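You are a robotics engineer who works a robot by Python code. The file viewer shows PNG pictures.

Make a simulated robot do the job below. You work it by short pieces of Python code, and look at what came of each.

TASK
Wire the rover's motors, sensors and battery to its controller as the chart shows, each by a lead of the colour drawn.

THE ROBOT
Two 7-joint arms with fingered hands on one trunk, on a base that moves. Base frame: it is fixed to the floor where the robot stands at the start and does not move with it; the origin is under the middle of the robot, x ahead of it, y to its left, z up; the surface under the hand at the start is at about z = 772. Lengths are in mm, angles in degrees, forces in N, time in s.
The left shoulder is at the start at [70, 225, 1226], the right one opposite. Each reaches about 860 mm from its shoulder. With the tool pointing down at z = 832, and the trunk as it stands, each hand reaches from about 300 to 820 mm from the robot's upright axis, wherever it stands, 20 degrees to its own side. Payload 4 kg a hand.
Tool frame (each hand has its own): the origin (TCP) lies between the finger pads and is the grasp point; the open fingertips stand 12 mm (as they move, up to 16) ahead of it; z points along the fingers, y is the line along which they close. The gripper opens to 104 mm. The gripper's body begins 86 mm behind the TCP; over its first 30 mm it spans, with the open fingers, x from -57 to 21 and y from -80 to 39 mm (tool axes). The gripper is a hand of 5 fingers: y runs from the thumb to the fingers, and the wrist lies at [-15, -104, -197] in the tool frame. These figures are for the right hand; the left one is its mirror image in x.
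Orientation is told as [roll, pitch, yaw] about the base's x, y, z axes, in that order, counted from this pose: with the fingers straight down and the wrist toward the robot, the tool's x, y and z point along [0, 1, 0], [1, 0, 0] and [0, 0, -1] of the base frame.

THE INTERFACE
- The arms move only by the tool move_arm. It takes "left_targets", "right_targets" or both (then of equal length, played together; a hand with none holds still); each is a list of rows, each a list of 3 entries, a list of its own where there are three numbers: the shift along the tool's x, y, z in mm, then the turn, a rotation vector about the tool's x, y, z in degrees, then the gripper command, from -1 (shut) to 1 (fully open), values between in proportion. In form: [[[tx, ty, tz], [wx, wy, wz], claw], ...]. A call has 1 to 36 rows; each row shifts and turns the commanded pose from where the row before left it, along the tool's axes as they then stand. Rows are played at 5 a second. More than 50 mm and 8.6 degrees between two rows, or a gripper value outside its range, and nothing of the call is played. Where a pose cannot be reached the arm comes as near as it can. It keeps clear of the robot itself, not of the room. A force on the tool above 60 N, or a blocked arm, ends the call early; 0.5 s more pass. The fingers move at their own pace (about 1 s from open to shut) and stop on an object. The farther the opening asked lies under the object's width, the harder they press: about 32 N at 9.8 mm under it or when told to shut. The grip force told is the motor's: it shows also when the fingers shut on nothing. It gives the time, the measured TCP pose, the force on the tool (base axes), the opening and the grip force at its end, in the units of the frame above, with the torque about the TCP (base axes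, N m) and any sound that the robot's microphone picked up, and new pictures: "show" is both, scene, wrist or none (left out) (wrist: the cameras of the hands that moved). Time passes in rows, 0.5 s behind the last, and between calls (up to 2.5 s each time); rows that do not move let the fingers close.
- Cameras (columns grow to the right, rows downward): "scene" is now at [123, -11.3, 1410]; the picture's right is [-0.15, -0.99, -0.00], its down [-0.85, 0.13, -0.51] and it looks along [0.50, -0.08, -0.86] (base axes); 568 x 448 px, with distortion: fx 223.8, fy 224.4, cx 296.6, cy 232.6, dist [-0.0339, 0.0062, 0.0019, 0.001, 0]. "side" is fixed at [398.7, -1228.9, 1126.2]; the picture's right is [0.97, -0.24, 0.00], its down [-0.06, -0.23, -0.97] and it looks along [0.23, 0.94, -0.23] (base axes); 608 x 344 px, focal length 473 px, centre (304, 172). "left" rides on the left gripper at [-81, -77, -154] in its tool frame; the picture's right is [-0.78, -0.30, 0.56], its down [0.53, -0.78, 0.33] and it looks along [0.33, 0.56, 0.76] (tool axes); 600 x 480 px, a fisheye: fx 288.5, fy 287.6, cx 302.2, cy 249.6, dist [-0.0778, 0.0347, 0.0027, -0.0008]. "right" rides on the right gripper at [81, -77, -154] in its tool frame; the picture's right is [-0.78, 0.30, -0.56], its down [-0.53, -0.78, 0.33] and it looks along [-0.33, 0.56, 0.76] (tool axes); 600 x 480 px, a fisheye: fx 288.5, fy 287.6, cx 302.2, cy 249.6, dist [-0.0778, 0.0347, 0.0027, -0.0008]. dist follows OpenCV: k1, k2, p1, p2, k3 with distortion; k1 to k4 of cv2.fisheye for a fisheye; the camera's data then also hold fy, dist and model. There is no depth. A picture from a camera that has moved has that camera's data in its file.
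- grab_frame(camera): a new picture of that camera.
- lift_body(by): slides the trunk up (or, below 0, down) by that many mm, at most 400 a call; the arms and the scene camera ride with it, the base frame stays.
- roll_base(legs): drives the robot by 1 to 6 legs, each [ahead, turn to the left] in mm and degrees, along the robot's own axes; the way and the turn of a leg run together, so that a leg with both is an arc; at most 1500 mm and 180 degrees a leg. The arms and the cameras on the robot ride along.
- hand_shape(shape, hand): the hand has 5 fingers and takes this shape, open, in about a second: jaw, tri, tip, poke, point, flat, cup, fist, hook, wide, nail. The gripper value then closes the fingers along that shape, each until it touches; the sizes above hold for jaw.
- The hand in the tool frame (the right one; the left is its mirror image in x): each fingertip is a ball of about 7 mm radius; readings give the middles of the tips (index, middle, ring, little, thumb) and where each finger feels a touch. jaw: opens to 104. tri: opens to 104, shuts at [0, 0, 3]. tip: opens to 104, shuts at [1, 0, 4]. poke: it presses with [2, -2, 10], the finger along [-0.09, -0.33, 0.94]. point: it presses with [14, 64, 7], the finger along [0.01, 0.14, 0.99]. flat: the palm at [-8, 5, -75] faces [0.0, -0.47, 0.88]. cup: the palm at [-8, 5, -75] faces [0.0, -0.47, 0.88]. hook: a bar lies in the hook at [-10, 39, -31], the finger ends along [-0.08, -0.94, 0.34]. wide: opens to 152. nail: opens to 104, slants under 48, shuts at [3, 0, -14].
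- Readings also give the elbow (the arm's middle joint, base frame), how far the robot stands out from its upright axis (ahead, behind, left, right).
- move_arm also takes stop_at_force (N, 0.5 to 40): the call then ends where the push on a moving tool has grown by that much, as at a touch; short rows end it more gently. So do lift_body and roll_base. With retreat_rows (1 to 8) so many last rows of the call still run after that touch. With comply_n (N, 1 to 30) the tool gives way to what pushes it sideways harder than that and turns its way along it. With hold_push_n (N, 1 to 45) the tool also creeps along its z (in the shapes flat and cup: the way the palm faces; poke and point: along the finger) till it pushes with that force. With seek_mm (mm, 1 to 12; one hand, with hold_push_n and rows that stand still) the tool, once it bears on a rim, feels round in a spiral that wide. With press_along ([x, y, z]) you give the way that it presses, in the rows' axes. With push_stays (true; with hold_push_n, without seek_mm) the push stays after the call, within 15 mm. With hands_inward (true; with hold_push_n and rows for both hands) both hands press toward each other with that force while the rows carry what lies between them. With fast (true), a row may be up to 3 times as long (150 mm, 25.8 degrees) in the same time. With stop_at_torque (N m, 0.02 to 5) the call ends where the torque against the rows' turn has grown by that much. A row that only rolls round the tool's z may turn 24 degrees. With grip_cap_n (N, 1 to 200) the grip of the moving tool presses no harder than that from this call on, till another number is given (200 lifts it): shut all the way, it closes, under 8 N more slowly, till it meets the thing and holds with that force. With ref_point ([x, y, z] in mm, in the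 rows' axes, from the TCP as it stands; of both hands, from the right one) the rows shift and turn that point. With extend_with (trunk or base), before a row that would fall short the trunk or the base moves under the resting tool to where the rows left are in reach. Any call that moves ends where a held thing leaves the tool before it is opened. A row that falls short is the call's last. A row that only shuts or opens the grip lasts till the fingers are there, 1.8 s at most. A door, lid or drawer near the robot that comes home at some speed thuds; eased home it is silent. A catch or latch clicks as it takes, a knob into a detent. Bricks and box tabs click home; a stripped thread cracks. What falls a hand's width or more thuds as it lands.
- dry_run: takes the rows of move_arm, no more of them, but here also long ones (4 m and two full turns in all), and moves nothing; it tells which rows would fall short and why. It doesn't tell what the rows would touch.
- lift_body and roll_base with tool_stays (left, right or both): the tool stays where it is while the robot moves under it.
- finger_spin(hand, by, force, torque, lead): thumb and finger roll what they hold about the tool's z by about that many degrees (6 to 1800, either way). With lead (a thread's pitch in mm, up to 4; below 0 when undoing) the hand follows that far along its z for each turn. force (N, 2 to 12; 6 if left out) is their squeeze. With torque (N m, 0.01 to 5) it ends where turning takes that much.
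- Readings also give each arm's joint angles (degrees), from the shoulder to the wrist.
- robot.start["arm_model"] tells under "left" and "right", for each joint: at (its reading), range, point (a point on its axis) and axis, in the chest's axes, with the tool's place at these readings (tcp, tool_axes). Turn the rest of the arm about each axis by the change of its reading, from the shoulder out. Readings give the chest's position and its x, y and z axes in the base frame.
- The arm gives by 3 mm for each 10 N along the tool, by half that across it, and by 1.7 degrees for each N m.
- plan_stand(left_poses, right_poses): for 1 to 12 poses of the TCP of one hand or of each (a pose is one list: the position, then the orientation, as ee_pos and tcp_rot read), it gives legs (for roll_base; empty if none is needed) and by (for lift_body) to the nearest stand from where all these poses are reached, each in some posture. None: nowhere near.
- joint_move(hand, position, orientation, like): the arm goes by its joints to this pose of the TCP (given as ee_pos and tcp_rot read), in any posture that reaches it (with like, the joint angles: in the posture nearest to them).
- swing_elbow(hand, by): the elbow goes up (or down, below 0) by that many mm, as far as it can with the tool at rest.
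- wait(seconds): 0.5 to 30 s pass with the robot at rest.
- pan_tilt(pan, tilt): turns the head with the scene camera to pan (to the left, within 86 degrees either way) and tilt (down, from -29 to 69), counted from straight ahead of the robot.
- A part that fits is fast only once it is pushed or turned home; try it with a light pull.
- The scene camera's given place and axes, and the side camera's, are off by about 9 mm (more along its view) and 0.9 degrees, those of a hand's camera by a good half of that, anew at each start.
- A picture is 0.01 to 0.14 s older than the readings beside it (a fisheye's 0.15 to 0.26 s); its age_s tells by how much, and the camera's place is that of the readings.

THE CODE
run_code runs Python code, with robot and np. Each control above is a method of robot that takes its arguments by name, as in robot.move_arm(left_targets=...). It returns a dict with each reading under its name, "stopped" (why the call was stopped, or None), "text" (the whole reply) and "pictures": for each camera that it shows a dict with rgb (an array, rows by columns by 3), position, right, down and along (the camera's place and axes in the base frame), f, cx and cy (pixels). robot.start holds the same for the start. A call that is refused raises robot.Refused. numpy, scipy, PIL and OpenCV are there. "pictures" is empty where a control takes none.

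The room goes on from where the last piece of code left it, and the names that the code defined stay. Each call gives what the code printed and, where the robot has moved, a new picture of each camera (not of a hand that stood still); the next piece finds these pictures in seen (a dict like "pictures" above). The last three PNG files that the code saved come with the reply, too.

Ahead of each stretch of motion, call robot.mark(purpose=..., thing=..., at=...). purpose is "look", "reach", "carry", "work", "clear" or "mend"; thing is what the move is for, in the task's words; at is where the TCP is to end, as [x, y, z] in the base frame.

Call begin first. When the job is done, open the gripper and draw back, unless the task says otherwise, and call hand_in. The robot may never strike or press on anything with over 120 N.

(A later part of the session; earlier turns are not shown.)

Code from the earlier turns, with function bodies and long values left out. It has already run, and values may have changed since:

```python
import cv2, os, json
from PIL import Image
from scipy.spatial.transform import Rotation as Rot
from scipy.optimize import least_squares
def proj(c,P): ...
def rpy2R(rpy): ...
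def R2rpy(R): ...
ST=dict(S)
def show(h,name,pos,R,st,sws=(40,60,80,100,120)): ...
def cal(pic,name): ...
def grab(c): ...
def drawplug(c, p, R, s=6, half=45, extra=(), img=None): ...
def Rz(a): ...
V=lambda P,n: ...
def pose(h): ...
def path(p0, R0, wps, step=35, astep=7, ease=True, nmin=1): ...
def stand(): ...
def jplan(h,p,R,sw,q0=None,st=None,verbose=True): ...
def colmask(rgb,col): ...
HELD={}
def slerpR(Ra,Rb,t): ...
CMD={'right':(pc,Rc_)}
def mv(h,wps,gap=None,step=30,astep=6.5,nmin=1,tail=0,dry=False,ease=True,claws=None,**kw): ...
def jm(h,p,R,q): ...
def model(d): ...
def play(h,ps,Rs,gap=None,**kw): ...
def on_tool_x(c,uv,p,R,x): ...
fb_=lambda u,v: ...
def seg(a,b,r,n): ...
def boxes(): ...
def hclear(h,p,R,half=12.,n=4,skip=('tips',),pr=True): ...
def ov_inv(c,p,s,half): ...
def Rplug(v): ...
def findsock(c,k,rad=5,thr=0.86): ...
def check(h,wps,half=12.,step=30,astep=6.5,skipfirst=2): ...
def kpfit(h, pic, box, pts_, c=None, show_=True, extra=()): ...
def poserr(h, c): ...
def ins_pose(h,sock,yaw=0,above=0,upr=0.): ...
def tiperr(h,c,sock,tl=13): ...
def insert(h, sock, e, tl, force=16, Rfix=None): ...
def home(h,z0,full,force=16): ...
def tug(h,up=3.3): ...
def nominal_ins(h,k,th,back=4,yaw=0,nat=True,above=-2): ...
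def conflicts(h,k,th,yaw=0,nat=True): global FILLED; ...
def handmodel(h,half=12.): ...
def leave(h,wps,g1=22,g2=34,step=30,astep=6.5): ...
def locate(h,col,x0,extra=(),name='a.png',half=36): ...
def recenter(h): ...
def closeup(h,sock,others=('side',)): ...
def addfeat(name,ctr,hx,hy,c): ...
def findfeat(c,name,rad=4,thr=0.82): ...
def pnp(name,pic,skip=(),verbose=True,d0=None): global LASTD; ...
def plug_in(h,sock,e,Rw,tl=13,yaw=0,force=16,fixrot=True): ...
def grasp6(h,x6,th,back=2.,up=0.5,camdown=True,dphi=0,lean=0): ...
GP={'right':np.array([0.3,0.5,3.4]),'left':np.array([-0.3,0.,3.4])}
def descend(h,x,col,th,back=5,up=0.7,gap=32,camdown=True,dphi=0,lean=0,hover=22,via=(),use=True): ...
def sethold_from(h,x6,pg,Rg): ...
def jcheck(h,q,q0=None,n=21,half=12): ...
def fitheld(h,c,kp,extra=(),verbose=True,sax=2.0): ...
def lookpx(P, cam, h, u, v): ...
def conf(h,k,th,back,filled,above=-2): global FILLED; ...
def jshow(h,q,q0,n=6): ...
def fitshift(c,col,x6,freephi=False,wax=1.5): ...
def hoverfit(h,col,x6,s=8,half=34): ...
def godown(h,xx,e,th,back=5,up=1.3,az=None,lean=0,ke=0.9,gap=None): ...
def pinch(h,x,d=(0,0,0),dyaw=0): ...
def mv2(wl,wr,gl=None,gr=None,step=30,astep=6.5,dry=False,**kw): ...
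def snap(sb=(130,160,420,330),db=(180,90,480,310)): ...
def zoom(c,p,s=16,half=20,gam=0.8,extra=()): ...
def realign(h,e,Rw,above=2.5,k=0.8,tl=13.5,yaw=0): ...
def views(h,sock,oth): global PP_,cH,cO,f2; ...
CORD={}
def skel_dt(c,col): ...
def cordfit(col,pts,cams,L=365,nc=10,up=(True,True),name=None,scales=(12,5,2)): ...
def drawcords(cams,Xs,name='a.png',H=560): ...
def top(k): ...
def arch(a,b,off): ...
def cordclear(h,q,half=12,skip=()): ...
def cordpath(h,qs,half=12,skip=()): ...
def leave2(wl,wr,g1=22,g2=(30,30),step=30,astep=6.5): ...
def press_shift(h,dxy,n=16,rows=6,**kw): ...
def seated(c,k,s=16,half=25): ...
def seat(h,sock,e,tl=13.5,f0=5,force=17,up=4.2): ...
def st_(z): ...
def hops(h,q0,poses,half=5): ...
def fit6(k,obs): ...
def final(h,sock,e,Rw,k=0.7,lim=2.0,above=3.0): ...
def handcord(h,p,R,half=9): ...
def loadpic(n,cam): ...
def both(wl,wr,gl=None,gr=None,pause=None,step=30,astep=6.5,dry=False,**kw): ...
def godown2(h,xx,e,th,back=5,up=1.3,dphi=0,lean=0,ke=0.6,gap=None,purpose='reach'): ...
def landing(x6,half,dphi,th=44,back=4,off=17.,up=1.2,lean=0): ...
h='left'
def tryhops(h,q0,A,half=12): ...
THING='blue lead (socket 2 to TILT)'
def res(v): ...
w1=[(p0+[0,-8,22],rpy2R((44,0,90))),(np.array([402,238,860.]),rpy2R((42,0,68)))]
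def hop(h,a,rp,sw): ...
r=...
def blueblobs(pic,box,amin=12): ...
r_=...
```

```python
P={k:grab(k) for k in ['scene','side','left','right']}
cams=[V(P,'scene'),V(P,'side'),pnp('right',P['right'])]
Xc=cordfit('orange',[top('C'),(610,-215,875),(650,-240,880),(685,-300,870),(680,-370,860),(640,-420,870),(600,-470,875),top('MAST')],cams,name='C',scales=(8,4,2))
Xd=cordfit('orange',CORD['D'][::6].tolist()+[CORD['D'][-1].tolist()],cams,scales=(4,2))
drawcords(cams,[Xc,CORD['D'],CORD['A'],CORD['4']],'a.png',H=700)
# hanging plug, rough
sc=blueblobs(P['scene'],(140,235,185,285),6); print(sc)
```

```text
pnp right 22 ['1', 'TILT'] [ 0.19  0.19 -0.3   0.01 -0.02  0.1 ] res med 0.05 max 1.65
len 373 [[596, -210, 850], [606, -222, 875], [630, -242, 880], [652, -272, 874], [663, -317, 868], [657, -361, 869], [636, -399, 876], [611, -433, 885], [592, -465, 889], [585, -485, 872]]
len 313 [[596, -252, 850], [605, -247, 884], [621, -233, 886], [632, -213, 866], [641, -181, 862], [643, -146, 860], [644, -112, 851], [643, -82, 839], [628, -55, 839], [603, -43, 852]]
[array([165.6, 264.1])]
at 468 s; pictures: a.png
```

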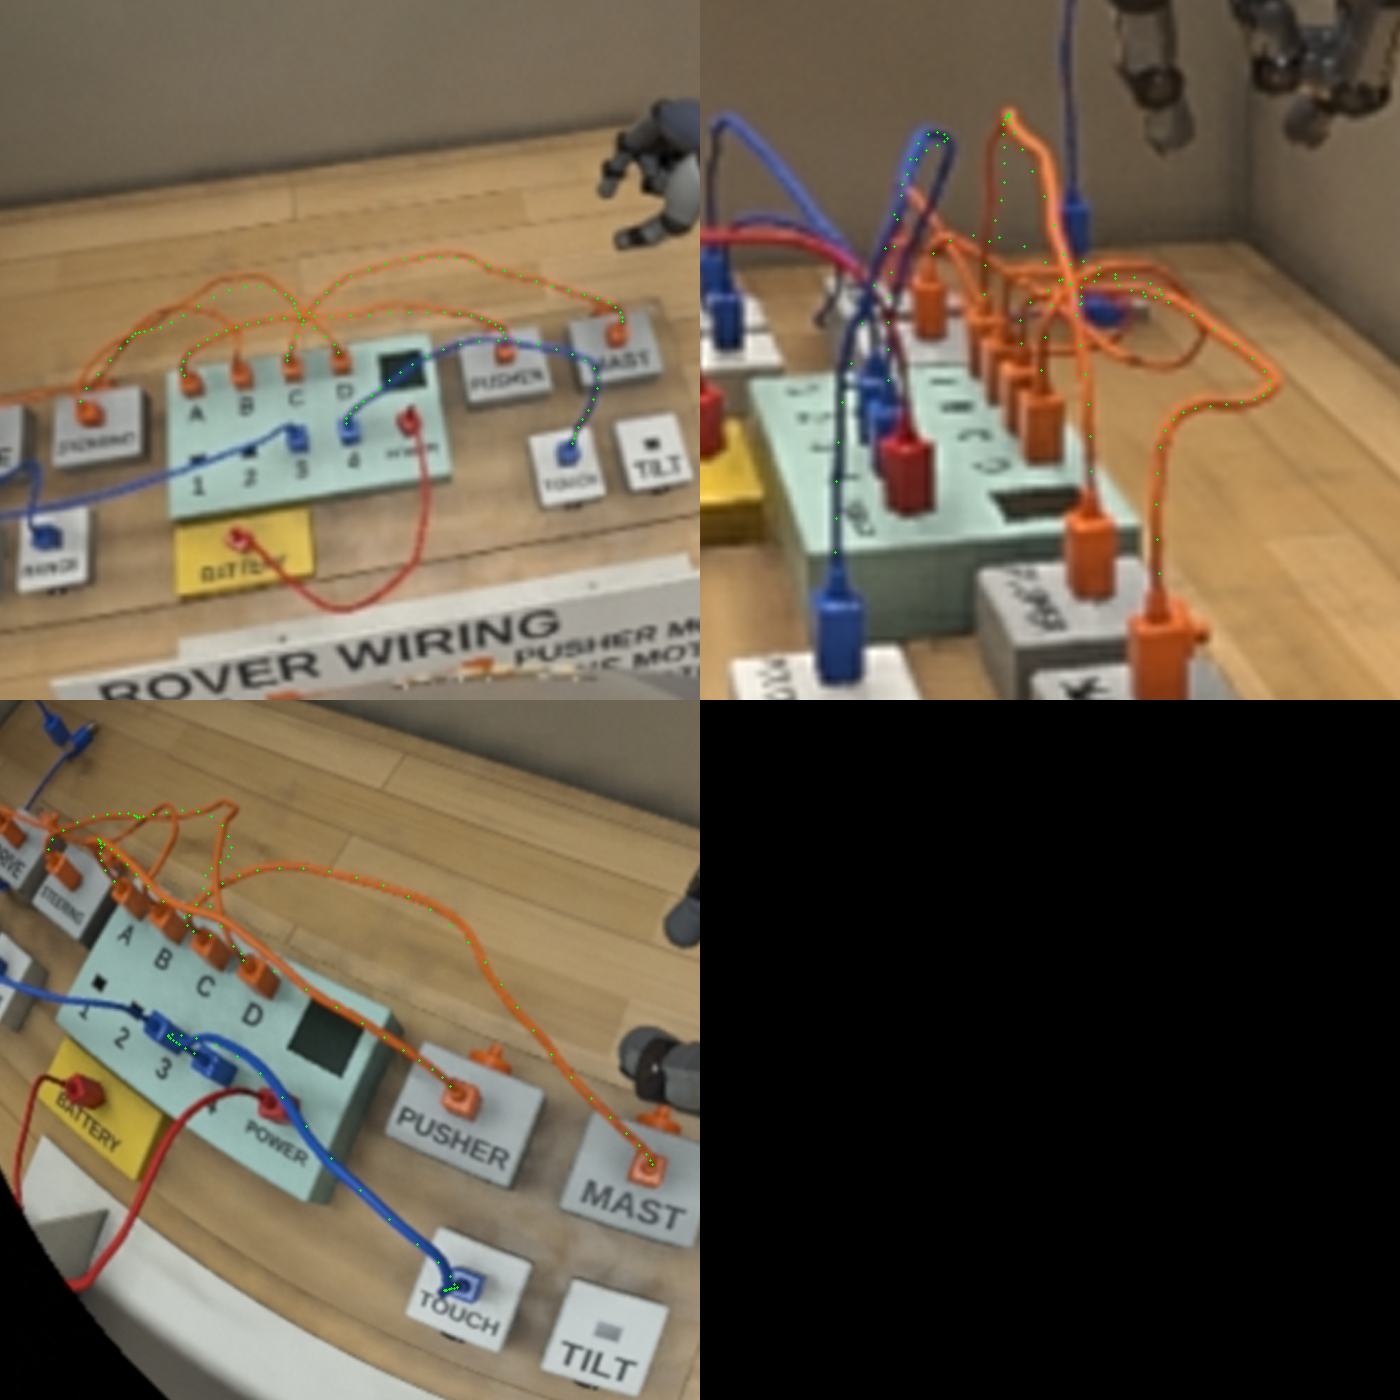

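```python
h='left'; q00=np.array(ST['left_joint angles'])
for sw in (50,60): tryhops(h,q00,[((745,-310,1150),(-40,0,0),sw)])
w=[(np.array([735,0,1185.]),rpy2R((-15,0,-8))),(np.array([745,-310,1150.]),rpy2R((-40,0,0)))]
o=check(h,w,step=36,astep=6)
for (q,ok,sw,cl),pp in list(zip(o,path(*CMD[h],w,36,6)[0]))[::2]: print(pp.round(),q.round(),round(sw),np.round(cl))
for p_ in ((742,-395,792),(742,-420,792)):
    show('right',str(p_),p_,rpy2R((45,0,0)),stand(),(40,50,60,70,80)); hclear('right',np.array(p_),rpy2R((45,0,0)),20); print(handcord('right',np.array(p_),rpy2R((45,0,0)),20))
print(ST['right_joint angles'])
HELD['right']=(np.array([-2.9,0.5,6.5]),np.array([[-.707,0,.707],[0,1,0],[-.707,0,-.707]]).T); print(np.linalg.det(HELD['right'][1]))
pt_,Rt_=ins_pose('right','TILT',0,23); print(pt_,R2rpy(Rt_)); show('right','TILT',pt_,Rt_,stand(),(20,30,40,50,60,70,80))
pl_,Rl_=ins_pose('left','2',0,23); print(pl_,R2rpy(Rl_)); show('left','2',pl_,Rl_,stand(),(20,30,40,50,60,70,80))
```

```text
[ 39.  18. -38. 112.  33. -76.  67.] clear [131.  36.] tcp [[690, 160, 1180], [719, 89, 1140], [745, 1, 1117], [760, -98, 1112], [762, -204, 1124], [745, -310, 1150]]
hand min ('middle', 'wallB') 43 at 0.7 other arm 215
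  cords: L2 150(upper@10), L1 203(upper@10), A 230(tips@8), B 234(upper@10)
[ 44.  24. -46. 112.  36. -71.  74.] clear [167.  34.] tcp [[690, 160, 1180], [723, 86, 1145], [750, -3, 1126], [766, -103, 1123], [765, -207, 1133], [745, -310, 1150]]
hand min ('middle', 'wallB') 39 at 0.7 other arm 215
  cords: L2 186(upper@10), L1 236(upper@10), A 238(tips@8), B 256(upper@10)
n 15 ok True end [ 33.  11. -30. 112.  29. -81.  59.] sw 39 clear min [88. 40.] end [88. 55.] maxstep 6.0 min|j6| 81.0
every row is in reach
hand min (('palm', 'wallB'), np.float64(59.58800339054278)) row 9 of 15
other arm 215
[ 697.  142. 1181.] [ 18.  59.  10. 112.  62. -90.   3.] 17 [252.  40.]
[ 719.   78. 1184.] [ 28.  53.  -0. 111.  62. -92.  13.] 18 [241.  60.]
[ 734.   11. 1185.] [ 33.  46.  -6. 112.  60. -93.  23.] 19 [223.  61.]
[ 738.  -57. 1184.] [ 35.  39. -10. 114.  56. -93.  33.] 23 [203.  58.]
[ 741. -126. 1179.] [ 36.  32. -16. 116.  50. -91.  41.] 28 [177.  56.]
[ 744. -194. 1170.] [ 36.  24. -21. 116.  43. -89.  49.] 33 [147.  55.]
[ 745. -261. 1159.] [ 35.  16. -26. 115.  35. -85.  55.] 37 [114.  55.]
[ 745. -310. 1150.] [ 33.  11. -30. 112.  29. -81.  59.] 39 [88. 55.]
r (742, -395, 792) 40:45/58 50:65/58 60:84/58 70:101/57 80:118/58 [ 24.  29. -55.  61. 110. -15. -17.]
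little/table 24, thumb/table 26, ring/table 27, index/table 30

r (742, -420, 792) 40:57/58 50:76/58 60:95/58 70:111/57 80:127/58 [ 24.  31. -54.  60. 117. -17. -24.]
little/table 24, thumb/table 26, ring/table 27, index/table 30

[-6.3, 49.7, -17.8, 126.8, 38.7, -52.6, 48.3]
0.9996979999999998
[ 492.11 -503.64  843.98] [45.  0.  0.]
r TILT 20:28/307 30:28/307 40:28/307 50:28/307 60:28/307 70:28/307 80:28/307 [-35.  43. -10. 104. 104. -21. -27.]
[ 537.23 -164.9   856.5 ] [-46.36  -1.62   0.23]
l 2 20:48/223 30:48/183 40:48/148 50:48/116 60:48/91 70:48/71 80:48/59 [-21.  40. -29. 108.  48. -13.  30.]
at 468 s; pictures: scene, side
```

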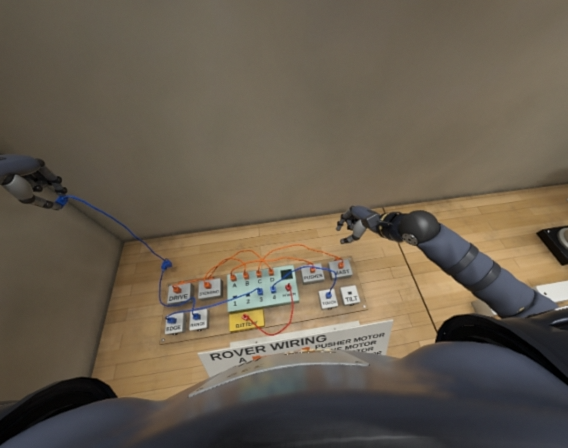

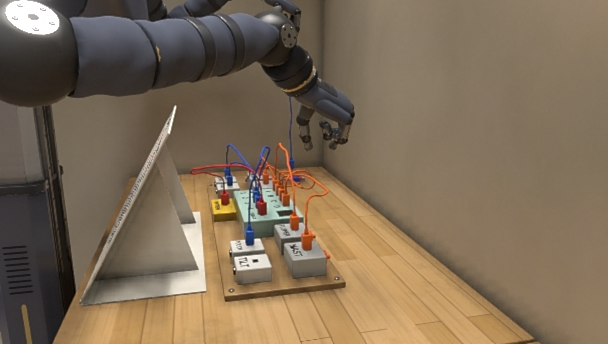

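```python
def shaped(h,wps,n=14,m=6):
    ps,Rs=path(*CMD[h],wps,2,0.4,False); ps=[CMD[h][0]]+ps; Rs=[CMD[h][1]]+Rs
    v=np.convolve(np.ones(n),np.ones(m)); u=np.cumsum(v)/v.sum()*(len(ps)-1); idx=np.round(u).astype(int)
    return [ps[i] for i in idx],[Rs[i] for i in idx]
w=[(np.array([738,0,1187.]),rpy2R((-15,0,-8))),(np.array([745,-310,1150.]),rpy2R((-40,0,0)))]
ps,Rs=shaped(h,w); print(len(ps),np.linalg.norm(np.diff(ps,axis=0),axis=1).max())
robot.mark(purpose='carry',thing=THING,at=[745.,-310.,1150.])
r=play(h,ps,Rs)
for i in range(12):
    pic=grab('side'); print(blueblobs(pic,(300,160,400,250)),end=' ')
P=snap((230,150,420,330),(260,100,420,260))
```

```text
19 35.92576513742286
t 472.2 stop: None | pos [ 745.1 -311.8 1149.4] rpy [-39.9   0.2   0.2] F [0.1, 0.4, -0.6] gap 10.7 12.4
   q [35.1, 12.6, -32.4, 112.0, 30.1, -79.8, 61.5] sw 42 clear 101/55 chest z 1355.1
    left_touch : [[-1.5, 8.4, 3.8], None, None, None, [-1.0, -7.9, 3.2]]
    left joints allow a turn about the tool's z of : [220.0, -110.0]
[array([344.4, 191.1])] [array([348.4, 194.5])] [array([351.8, 198. ])] [array([354.5, 200.4])] [array([357.4, 202.7])] [array([359.5, 204.2])] [array([361.2, 205.2])] [array([362.7, 205.9])] [array([363.7, 207.1])] [array([364.7, 207.7])] [array([365.7, 208. ])] [array([366.6, 208.2])]
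at 477 s; pictures: scene, left, side, a.png, b.png, c.png
```

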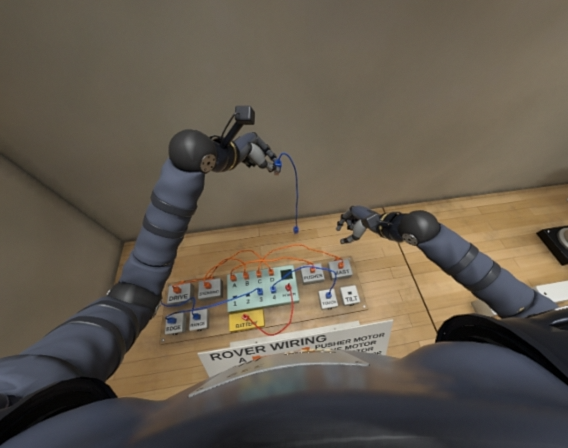

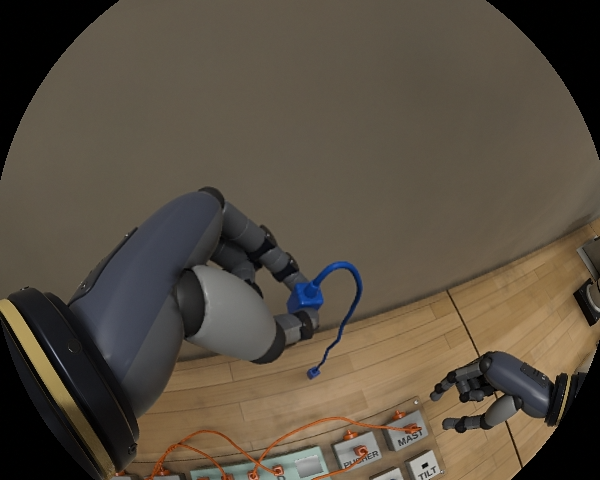

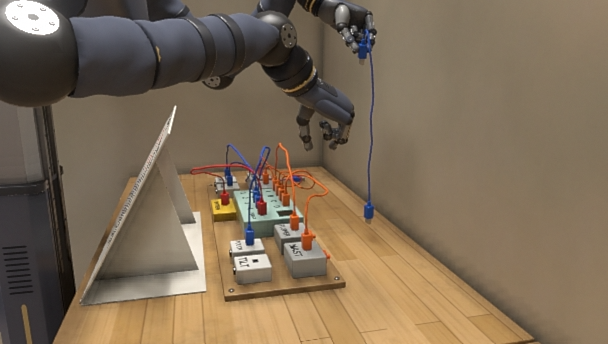

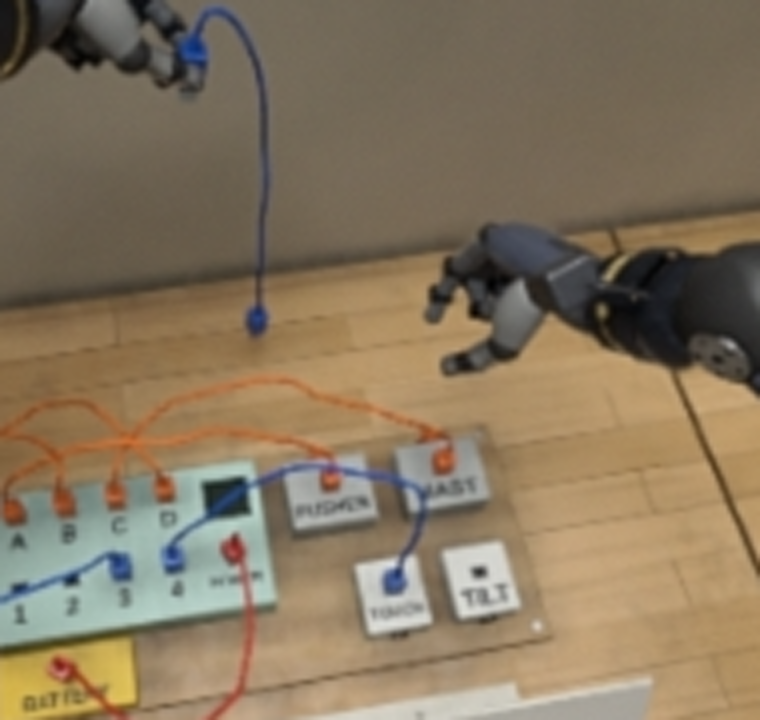

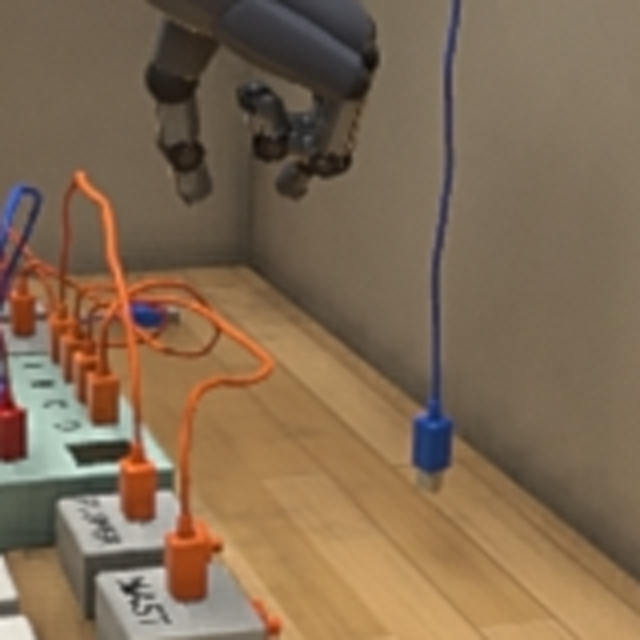

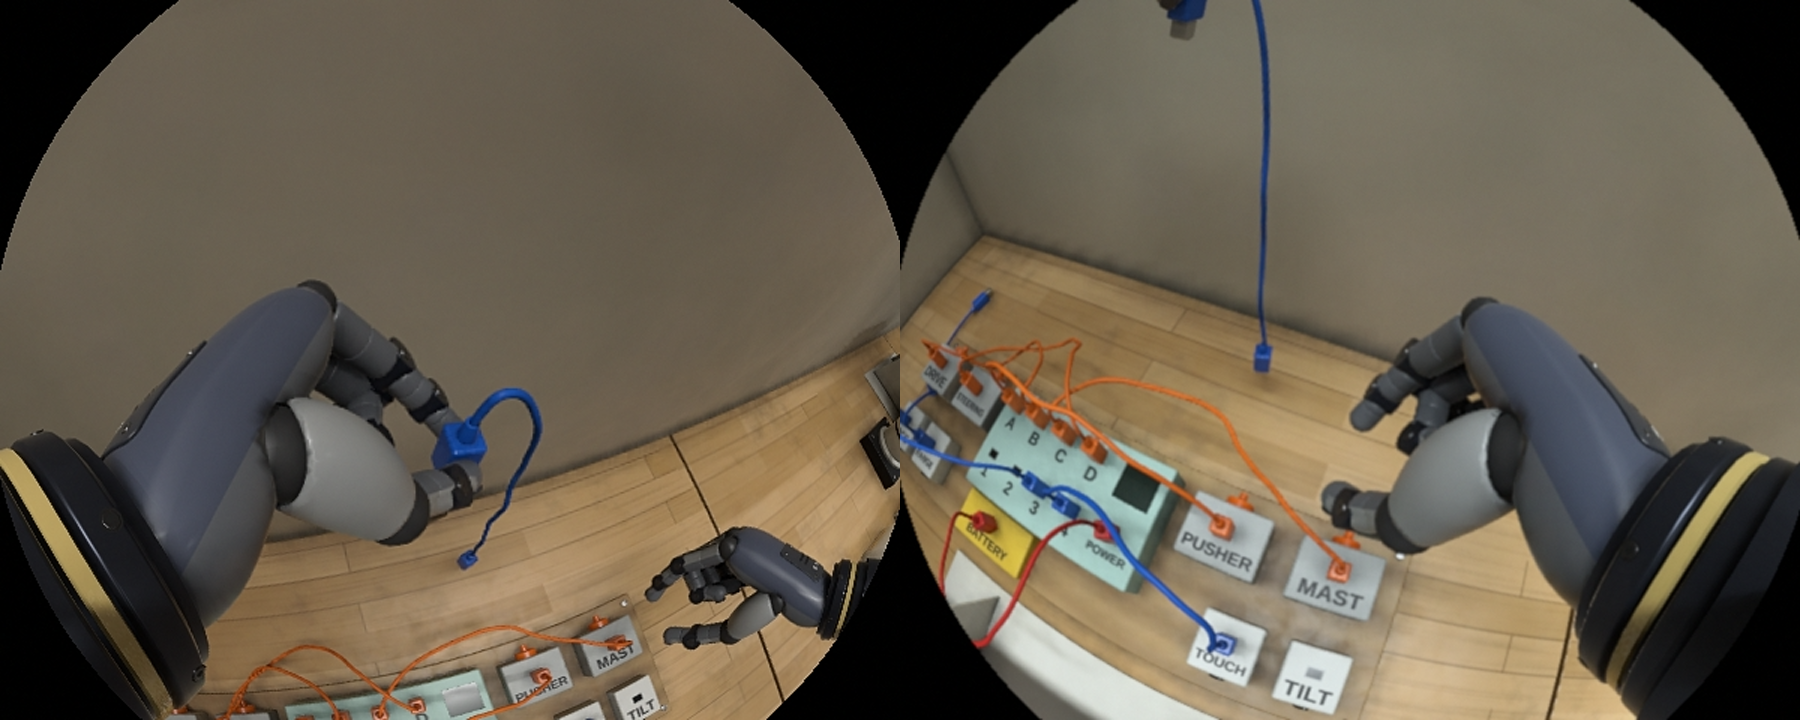

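```python
P={k:grab(k) for k in ['scene','side','left','right']}
cams=[V(P,'scene'),V(P,'side'),pnp('left',P['left']),pnp('right',P['right'])]
bx=[(285,220,310,245),(355,195,385,230),(300,360,325,390),(230,225,255,255)]
U=[blueblobs(c_,b,8) for c_,b in zip(cams,bx)]; print(U)
so=least_squares(lambda v:np.concatenate([proj(c_,v)[0]-u[0] for c_,u in zip(cams,U)]),[745,-360,830]); pc_=so.x; print(pc_,so.fun.round(1))
ims=[zoom(c_,pc_,22,16,0.7)[0] for c_ in cams]; Image.fromarray(np.vstack([np.hstack(ims[:2]),np.hstack(ims[2:])])).save('a.png')
```

```text
pnp left 4 ['TILT'] [-0.13 -0.14  0.02  0.05 -0.04  0.02] res med 0.04 max 0.07
pnp right 22 ['1', 'TILT'] [ 0.16  0.18 -0.3   0.01 -0.01  0.09] res med 0.04 max 1.61
[[array([296., 229.])], [array([368.7, 209.8])], [array([315.6, 371.5])], [array([244., 239.])]]
[ 748.58 -364.58  826.68] [ 0.4 -0.   0.4 -0.1 -0.3  0.6  0.2 -0.1]
at 478 s; pictures: a.png
```

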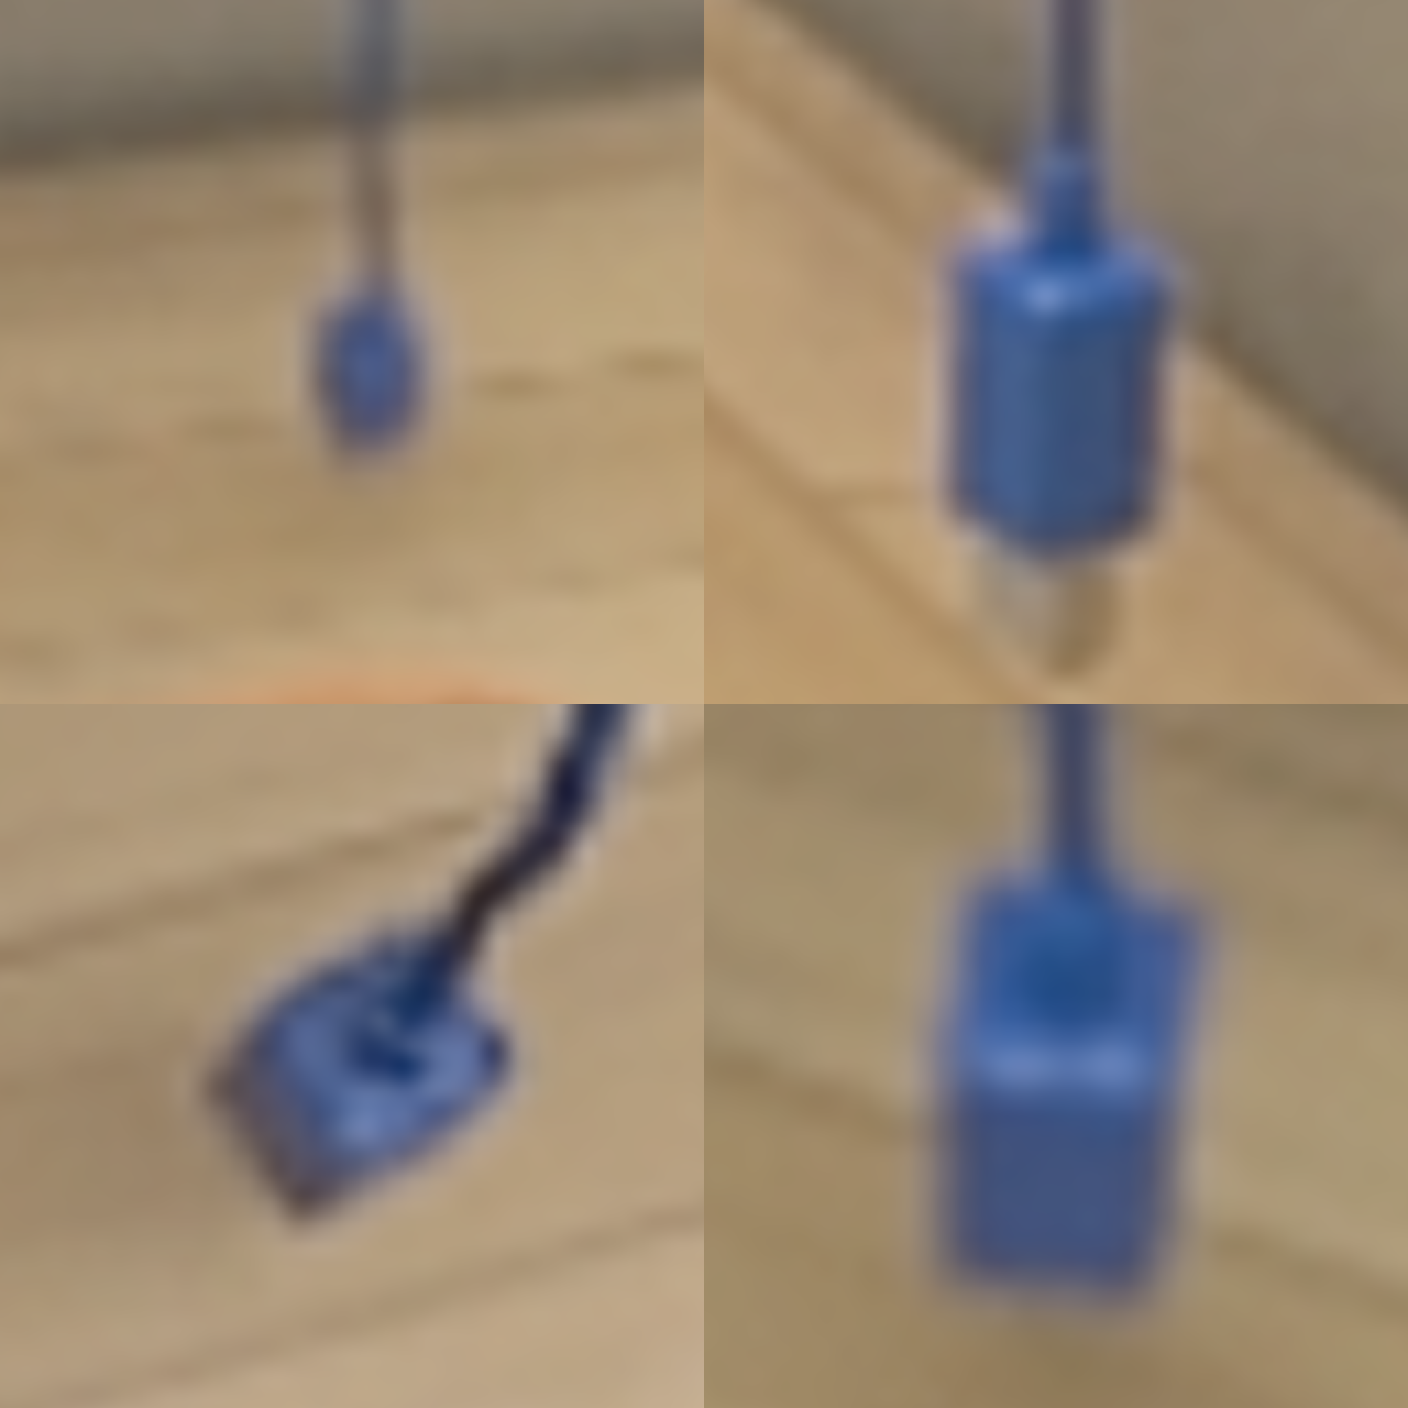

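```python
def hangR(yaw,a=0,b=0):
    y=Rz(yaw)[:,0]; d=np.array([0,0,-1.]); return Rot.from_rotvec(np.radians([a,b,0])).as_matrix()@np.array([d,y,np.cross(d,y)]).T
print(hangR(0))
fs=[ov_inv(c_,pc_,22,16) for c_ in cams]; l,w_,hh=13.5,7.3,7.1
# plug frame: x down, y along base +x (yaw 0), z = d x y = -y base
obs=[(3,(965-704,870-704),(-l,w_,-hh)),(3,(1215-704,900-704),(-l,w_,hh)),(3,(935-704,1070-704),(-l,-w_,-hh)),(3,(1185-704,1095-704),(-l,-w_,hh)),(3,(930-704,1285-704),(l,-w_,-hh)),(3,(1150-704,1315-704),(l,-w_,hh)),
     (1,(948-704,265),(-l,-w_,-hh)),(1,(1180-704,275),(-l,w_,hh)),(1,(1052-704,310),(-l,-w_,hh)),(1,(940-704,515),(l,-w_,-hh)),(1,(1160-704,525),(l,w_,hh)),(1,(1050-704,562),(l,-w_,hh)),(1,(1068-704,150),(-l-10.3,0,0)),
     (2,(520,1060-704),(-l,w_,hh)),(2,(410,915-704),(-l,w_,-hh)),(2,(200,1090-704),(l,-w_,-hh)),(2,(302,1228-704),(l,-w_,hh))]
def res(v): 
    R_=hangR(*v[3:]); return np.concatenate([(proj(cams[i],v[:3]+R_@np.array(X_))[0]-fs[i](*u)) for i,u,X_ in obs])
so=least_squares(res,np.r_[pc_,20,0,0],loss='soft_l1'); xh=so.x; print(xh,so.fun.round(1))
ims=[drawplug(c_,xh[:3],hangR(*xh[3:]),20,16)[1] for c_ in cams[1:]]; Image.fromarray(np.hstack([i[:,20:620] for i in ims])).save('a.png')
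```

```text
[[ 0.  1.  0.]
 [ 0.  0. -1.]
 [-1.  0.  0.]]
[ 748.59 -364.12  823.28   11.56    8.73   -4.31] [ 1.6  0.2 -0.   1.1  0.7  0.1 -0.8  1.2 -0.2 -1.4 -0.9 -0.6  0.5 -0.8 -0.2 -0.1 -0.4 -0.1  0.7 -0.6  0.5  0.2 -0.6  0.2  0.1  0.5 -3.6 -5.9 -5.7  4.3  3.5
  5.9  5.7 -3.8]
at 478 s; pictures: a.png
```

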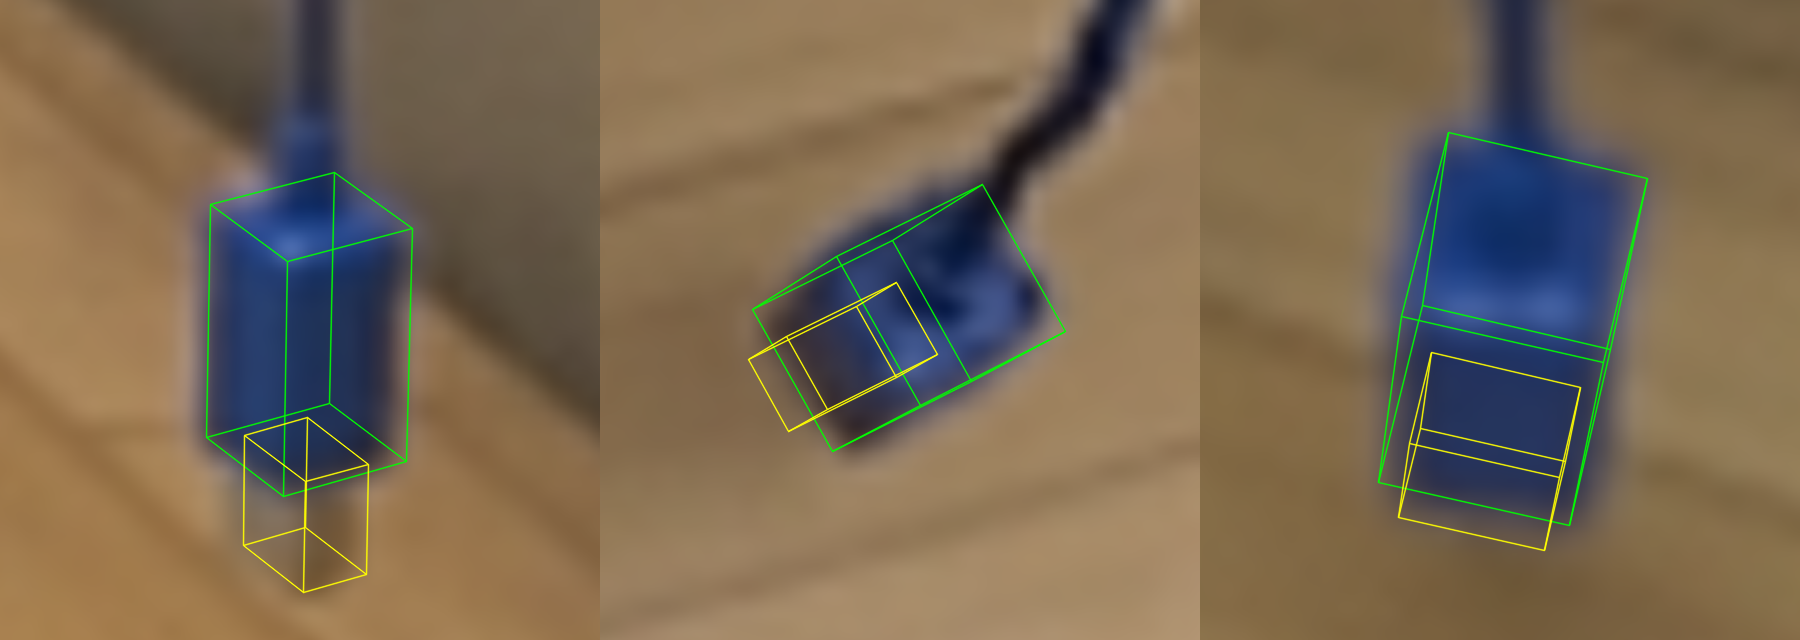

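```python
obs=obs[:13]+[(2,(520,1060-704),(-l,-w_,hh)),(2,(410,915-704),(-l,w_,hh)),(2,(200,1090-704),(l,w_,-hh)),(2,(302,1228-704),(l,-w_,-hh))]
so=least_squares(res,np.r_[pc_,20,0,0],loss='soft_l1'); xh=so.x; print(xh,so.fun.round(1))
def airgrasp(x,back=4.,th=45):
    Rw=hangR(*x[3:]); Rp=np.array([[-np.sin(np.radians(th)),0,np.cos(np.radians(th))],[0,1,0],[-np.cos(np.radians(th)),0,-np.sin(np.radians(th))]]).T
    R=Rw@Rp.T; return x[:3]-back*Rw[:,0]-R@GP['right'],R
h='right'; pg,Rg=airgrasp(xh); print(pg,R2rpy(Rg)); ph=pg-Rg[:,2]*26+[0,0,-6]
show(h,'g',pg,Rg,stand(),(30,40,50,60,70,80)); hclear(h,pg,Rg,22)
p0,R0=CMD[h]; w=[(np.array([700,-455,930.]),slerpR(R0,Rg,.6)),(ph,Rg)]
o=check(h,w,half=22); cordpath(h,[x[0] for x in o],22)
```

```text
[ 748.43 -363.9   822.9    18.24    5.37   -0.85] [ 0.5  0.4 -1.   0.1  0.8  0.1 -0.5  0.   0.4 -0.1 -0.1 -0.5  0.6 -0.7  0.  -0.3  0.3 -0.4  0.3 -0.1  0.2  0.4 -0.3  0.3  0.4  0.3  0.1  0.5  0.   0.5 -0.1
  0.1  0.   0.2]
[ 748.69 -367.11  828.82] [49.83 -2.49 18.14]
r g 30:36/28 40:57/28 50:76/28 60:94/28 70:112/28 80:127/28 [ 33.  25. -57.  50. 127. -37. -40.]
palm/wallB 31, ring/wallB 38, middle/wallB 39, little/wallB 41
n 9 ok True end [ 26.  19. -31.  50. 101. -48. -33.] sw 35 clear min [59. 23.] end [59. 23.] maxstep 15.0 min|j6| 39.0
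every row is in reach
hand min (('palm', 'wallB'), np.float64(25.96036888782271)) row 8 of 9
other arm 213
  cords: C 74(tips@2), 4 93(thumb@0), A 117(tips@1), D 187(tips@8)
at 478 s; pictures: scene, side
```

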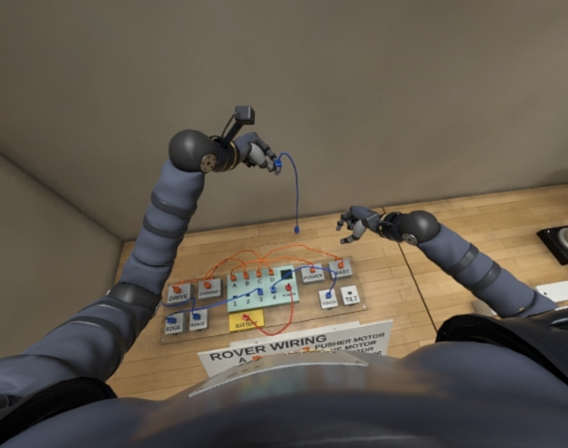

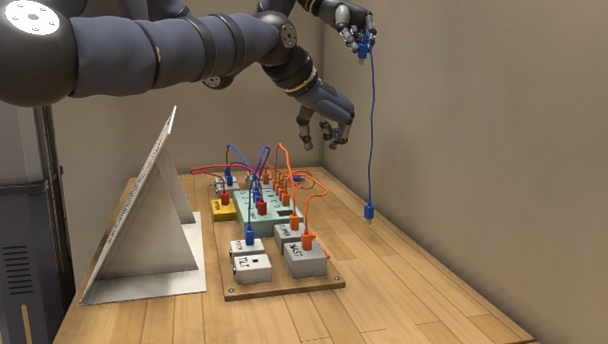

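```python
robot.mark(purpose='reach',thing=THING,at=[float(x) for x in pg])
r=mv(h,w,gap=32,grip_cap_n=12)
grab(h); P={k:grab(k) for k in ['scene','side','left','right']}
cams=[V(P,'scene'),V(P,'side'),V(P,'left'),V(P,'right')]
print('servo',pose(h)[0]-CMD[h][0])
a=drawplug(cams[3],xh[:3],hangR(*xh[3:]),14,32); b=drawplug(cams[1],xh[:3],hangR(*xh[3:]),14,32)
Image.fromarray(np.hstack([a[1],b[1]])).save('b.png'); im,fz=zoom(cams[3],xh[:3],16,30,0.7); Image.fromarray(im).save('a.png')
```

```text
t 480.4 stop: None | pos [ 753.6 -384.   842.6] rpy [50.6 -2.5 17.6] F [0.0, 0.1, -0.1] gap 31.5 0.1
   q [25.2, 18.6, -28.4, 50.9, 98.8, -49.2, -32.0] sw 33 clear 53/25 chest z 1355.1
    left_touch : [[-1.6, 8.1, 3.3], None, None, None, [-0.9, -7.6, 4.0]]
    right joints allow a turn about the tool's z of : [120.0, -20.0]
servo [-0.55  2.37  2.95]
at 481 s; pictures: scene, right, side, b.png, a.png
```

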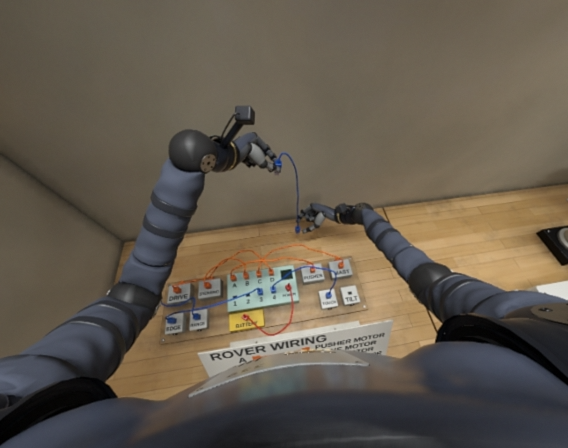

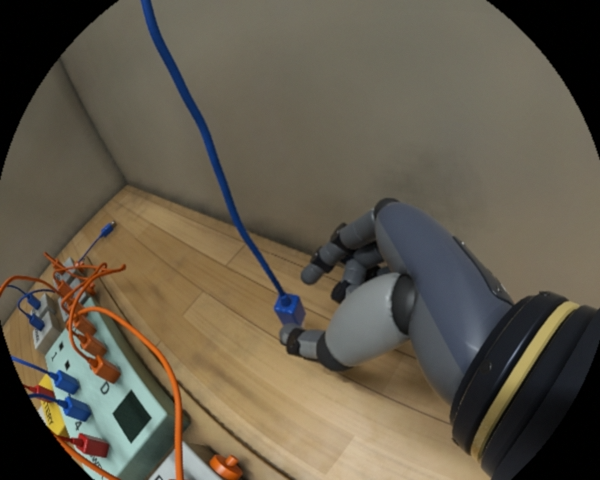

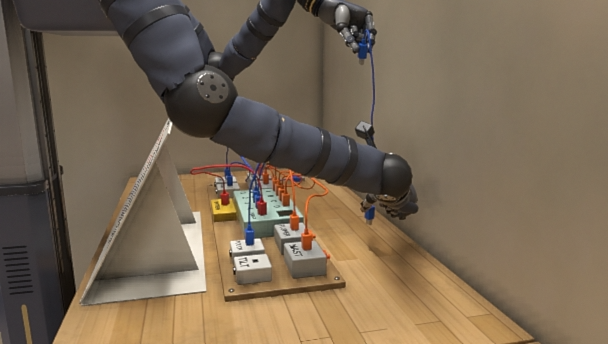

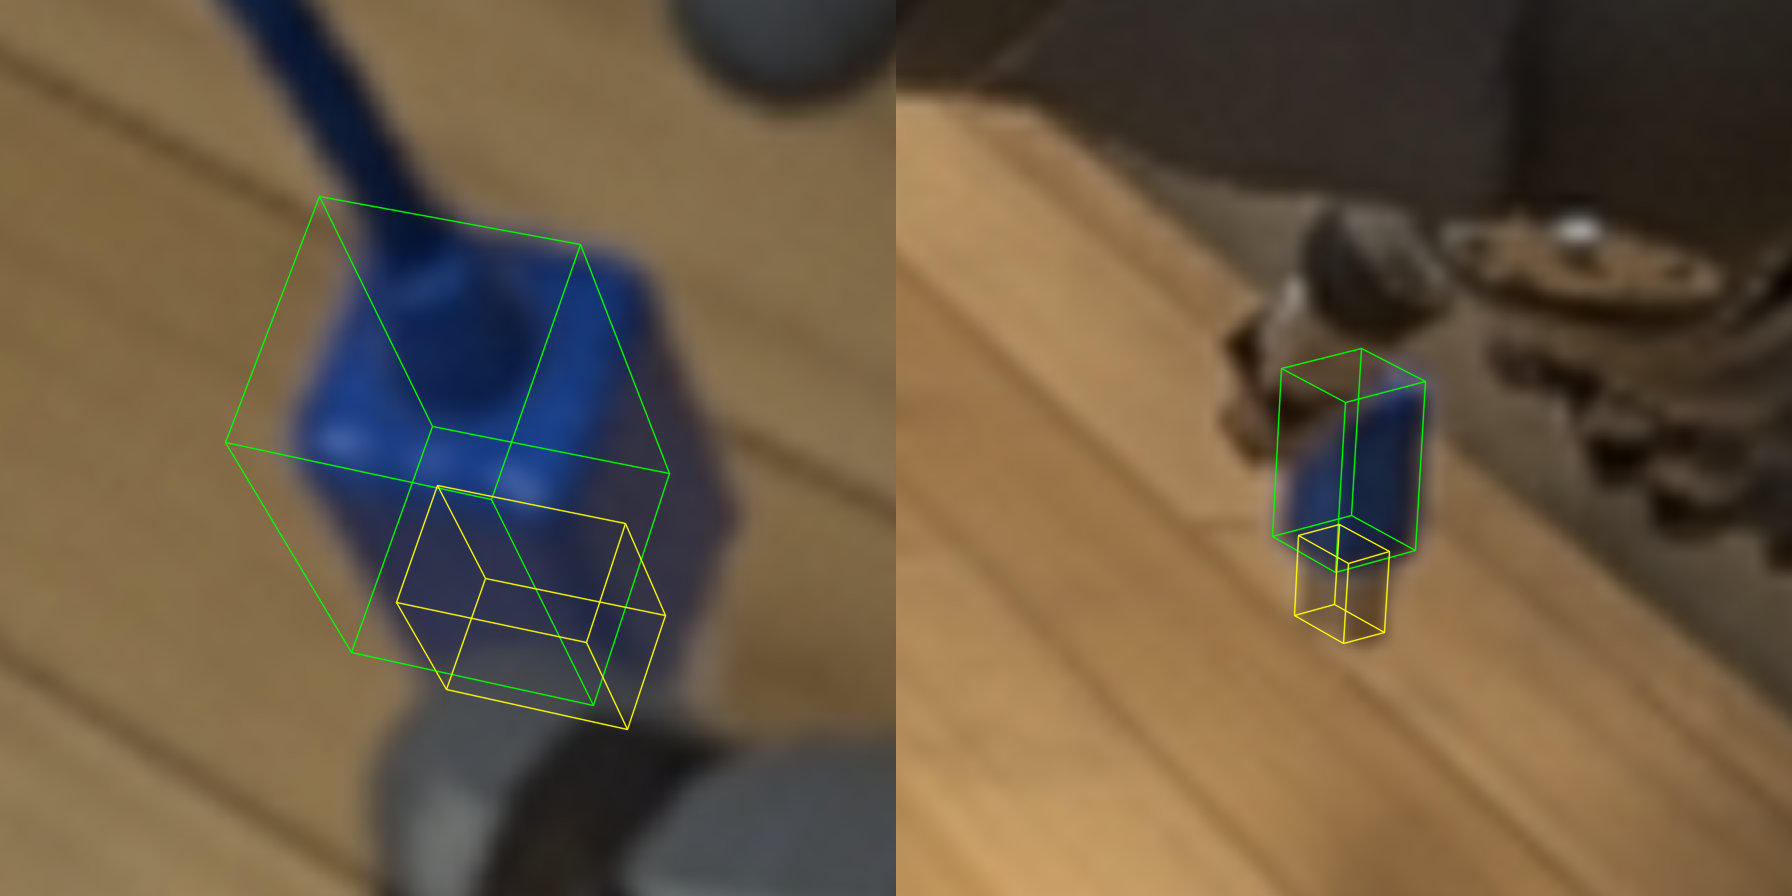

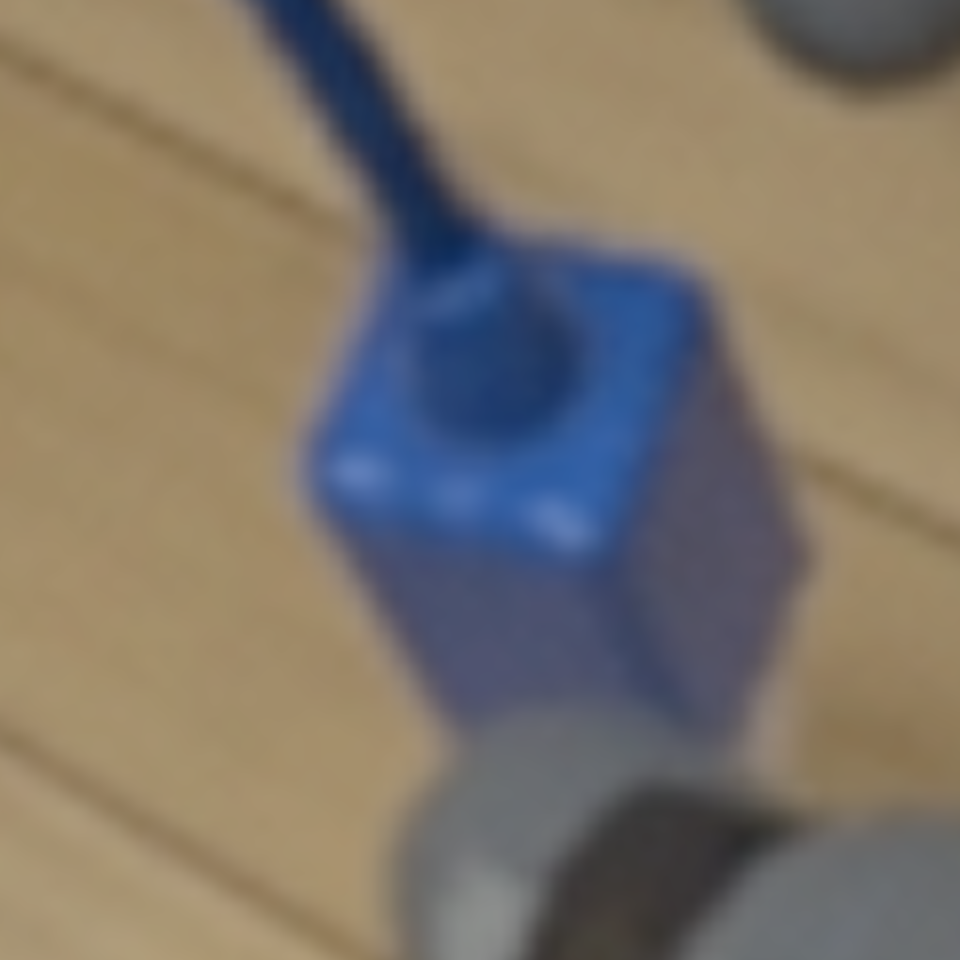

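```python
l,w_,hh=13.5,7.5,7.3
def refit(c,fz,kp,x0,sp=2.0,sa=4.):
    def res(v):
        R_=hangR(*v[3:]); return np.r_[np.concatenate([(proj(c,v[:3]+R_@np.array(X_))[0]-fz(*u))/.7 for u,X_ in kp]),(v[:3]-x0[:3])/sp,(v[3:]-x0[3:])/sa]
    so=least_squares(res,x0,loss='soft_l1'); print(so.x,so.x-x0,so.fun.round(1)); return so.x
kp=[((400,212),(-l,w_,-hh)),((708,268),(-l,w_,hh)),((296,482),(-l,-w_,-hh)),((610,555),(-l,-w_,hh)),((822,560),(l,w_,hh)),((450,262),(-l-10.3,0,0)),((500,375),(-l,0,0))]
xh2=refit(cams[3],fz,kp,xh)
pg,Rg=airgrasp(xh2,back=3.5); e=pose(h)[0]-CMD[h][0]; print(pg,R2rpy(Rg),pg-pose(h)[0])
r=mv(h,[(pg-e*.7,Rg)],step=7)
grab(h); c=cal(grab(h),h); im,fz=zoom(c,xh2[:3],16,30,0.7); Image.fromarray(np.hstack([im,drawplug(c,xh2[:3],hangR(*xh2[3:]),16,30)[1]])[:,30:-30]).save('a.png'); print('to go',pg-pose(h)[0],ST['right_fingertips'])
```

```text
[ 748.93 -368.1   822.61   17.64    2.75    1.13] [ 0.5  -4.19 -0.29 -0.6  -2.62  1.98] [ 0.9  0.2  0.  -0.   0.1  0.7 -0.7 -0.2 -0.8 -0.6 -0.2 -0.5  0.3  0.4  0.2 -2.1 -0.1 -0.2 -0.7  0.5]
[ 749.36 -371.01  828.17] [47.96  0.24 17.65] [ -4.27  12.83 -14.36]
t 482.0 stop: None | pos [ 750.8 -371.2  828.6] rpy [48.6  0.3 17.1] F [1.1, 0.6, -0.4] gap 31.5 0.0
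   q [25.3, 17.8, -31.0, 51.1, 95.0, -46.4, -27.7] sw 35 clear 48/29 chest z 1355.1
    left_touch : [[-1.3, 8.1, 3.8], None, None, None, [-1.5, -8.2, 3.0]]
    right joints allow a turn about the tool's z of : [120.0, -20.0]
to go [-1.4   0.19 -0.43] [[0.3, 23.0, 3.6], [-8.6, -4.0, -46.7], [-24.6, -6.9, -56.5], [-37.0, -7.9, -61.9], [0.4, -23.6, 3.0]]
at 482 s; pictures: scene, right, side, a.png
```

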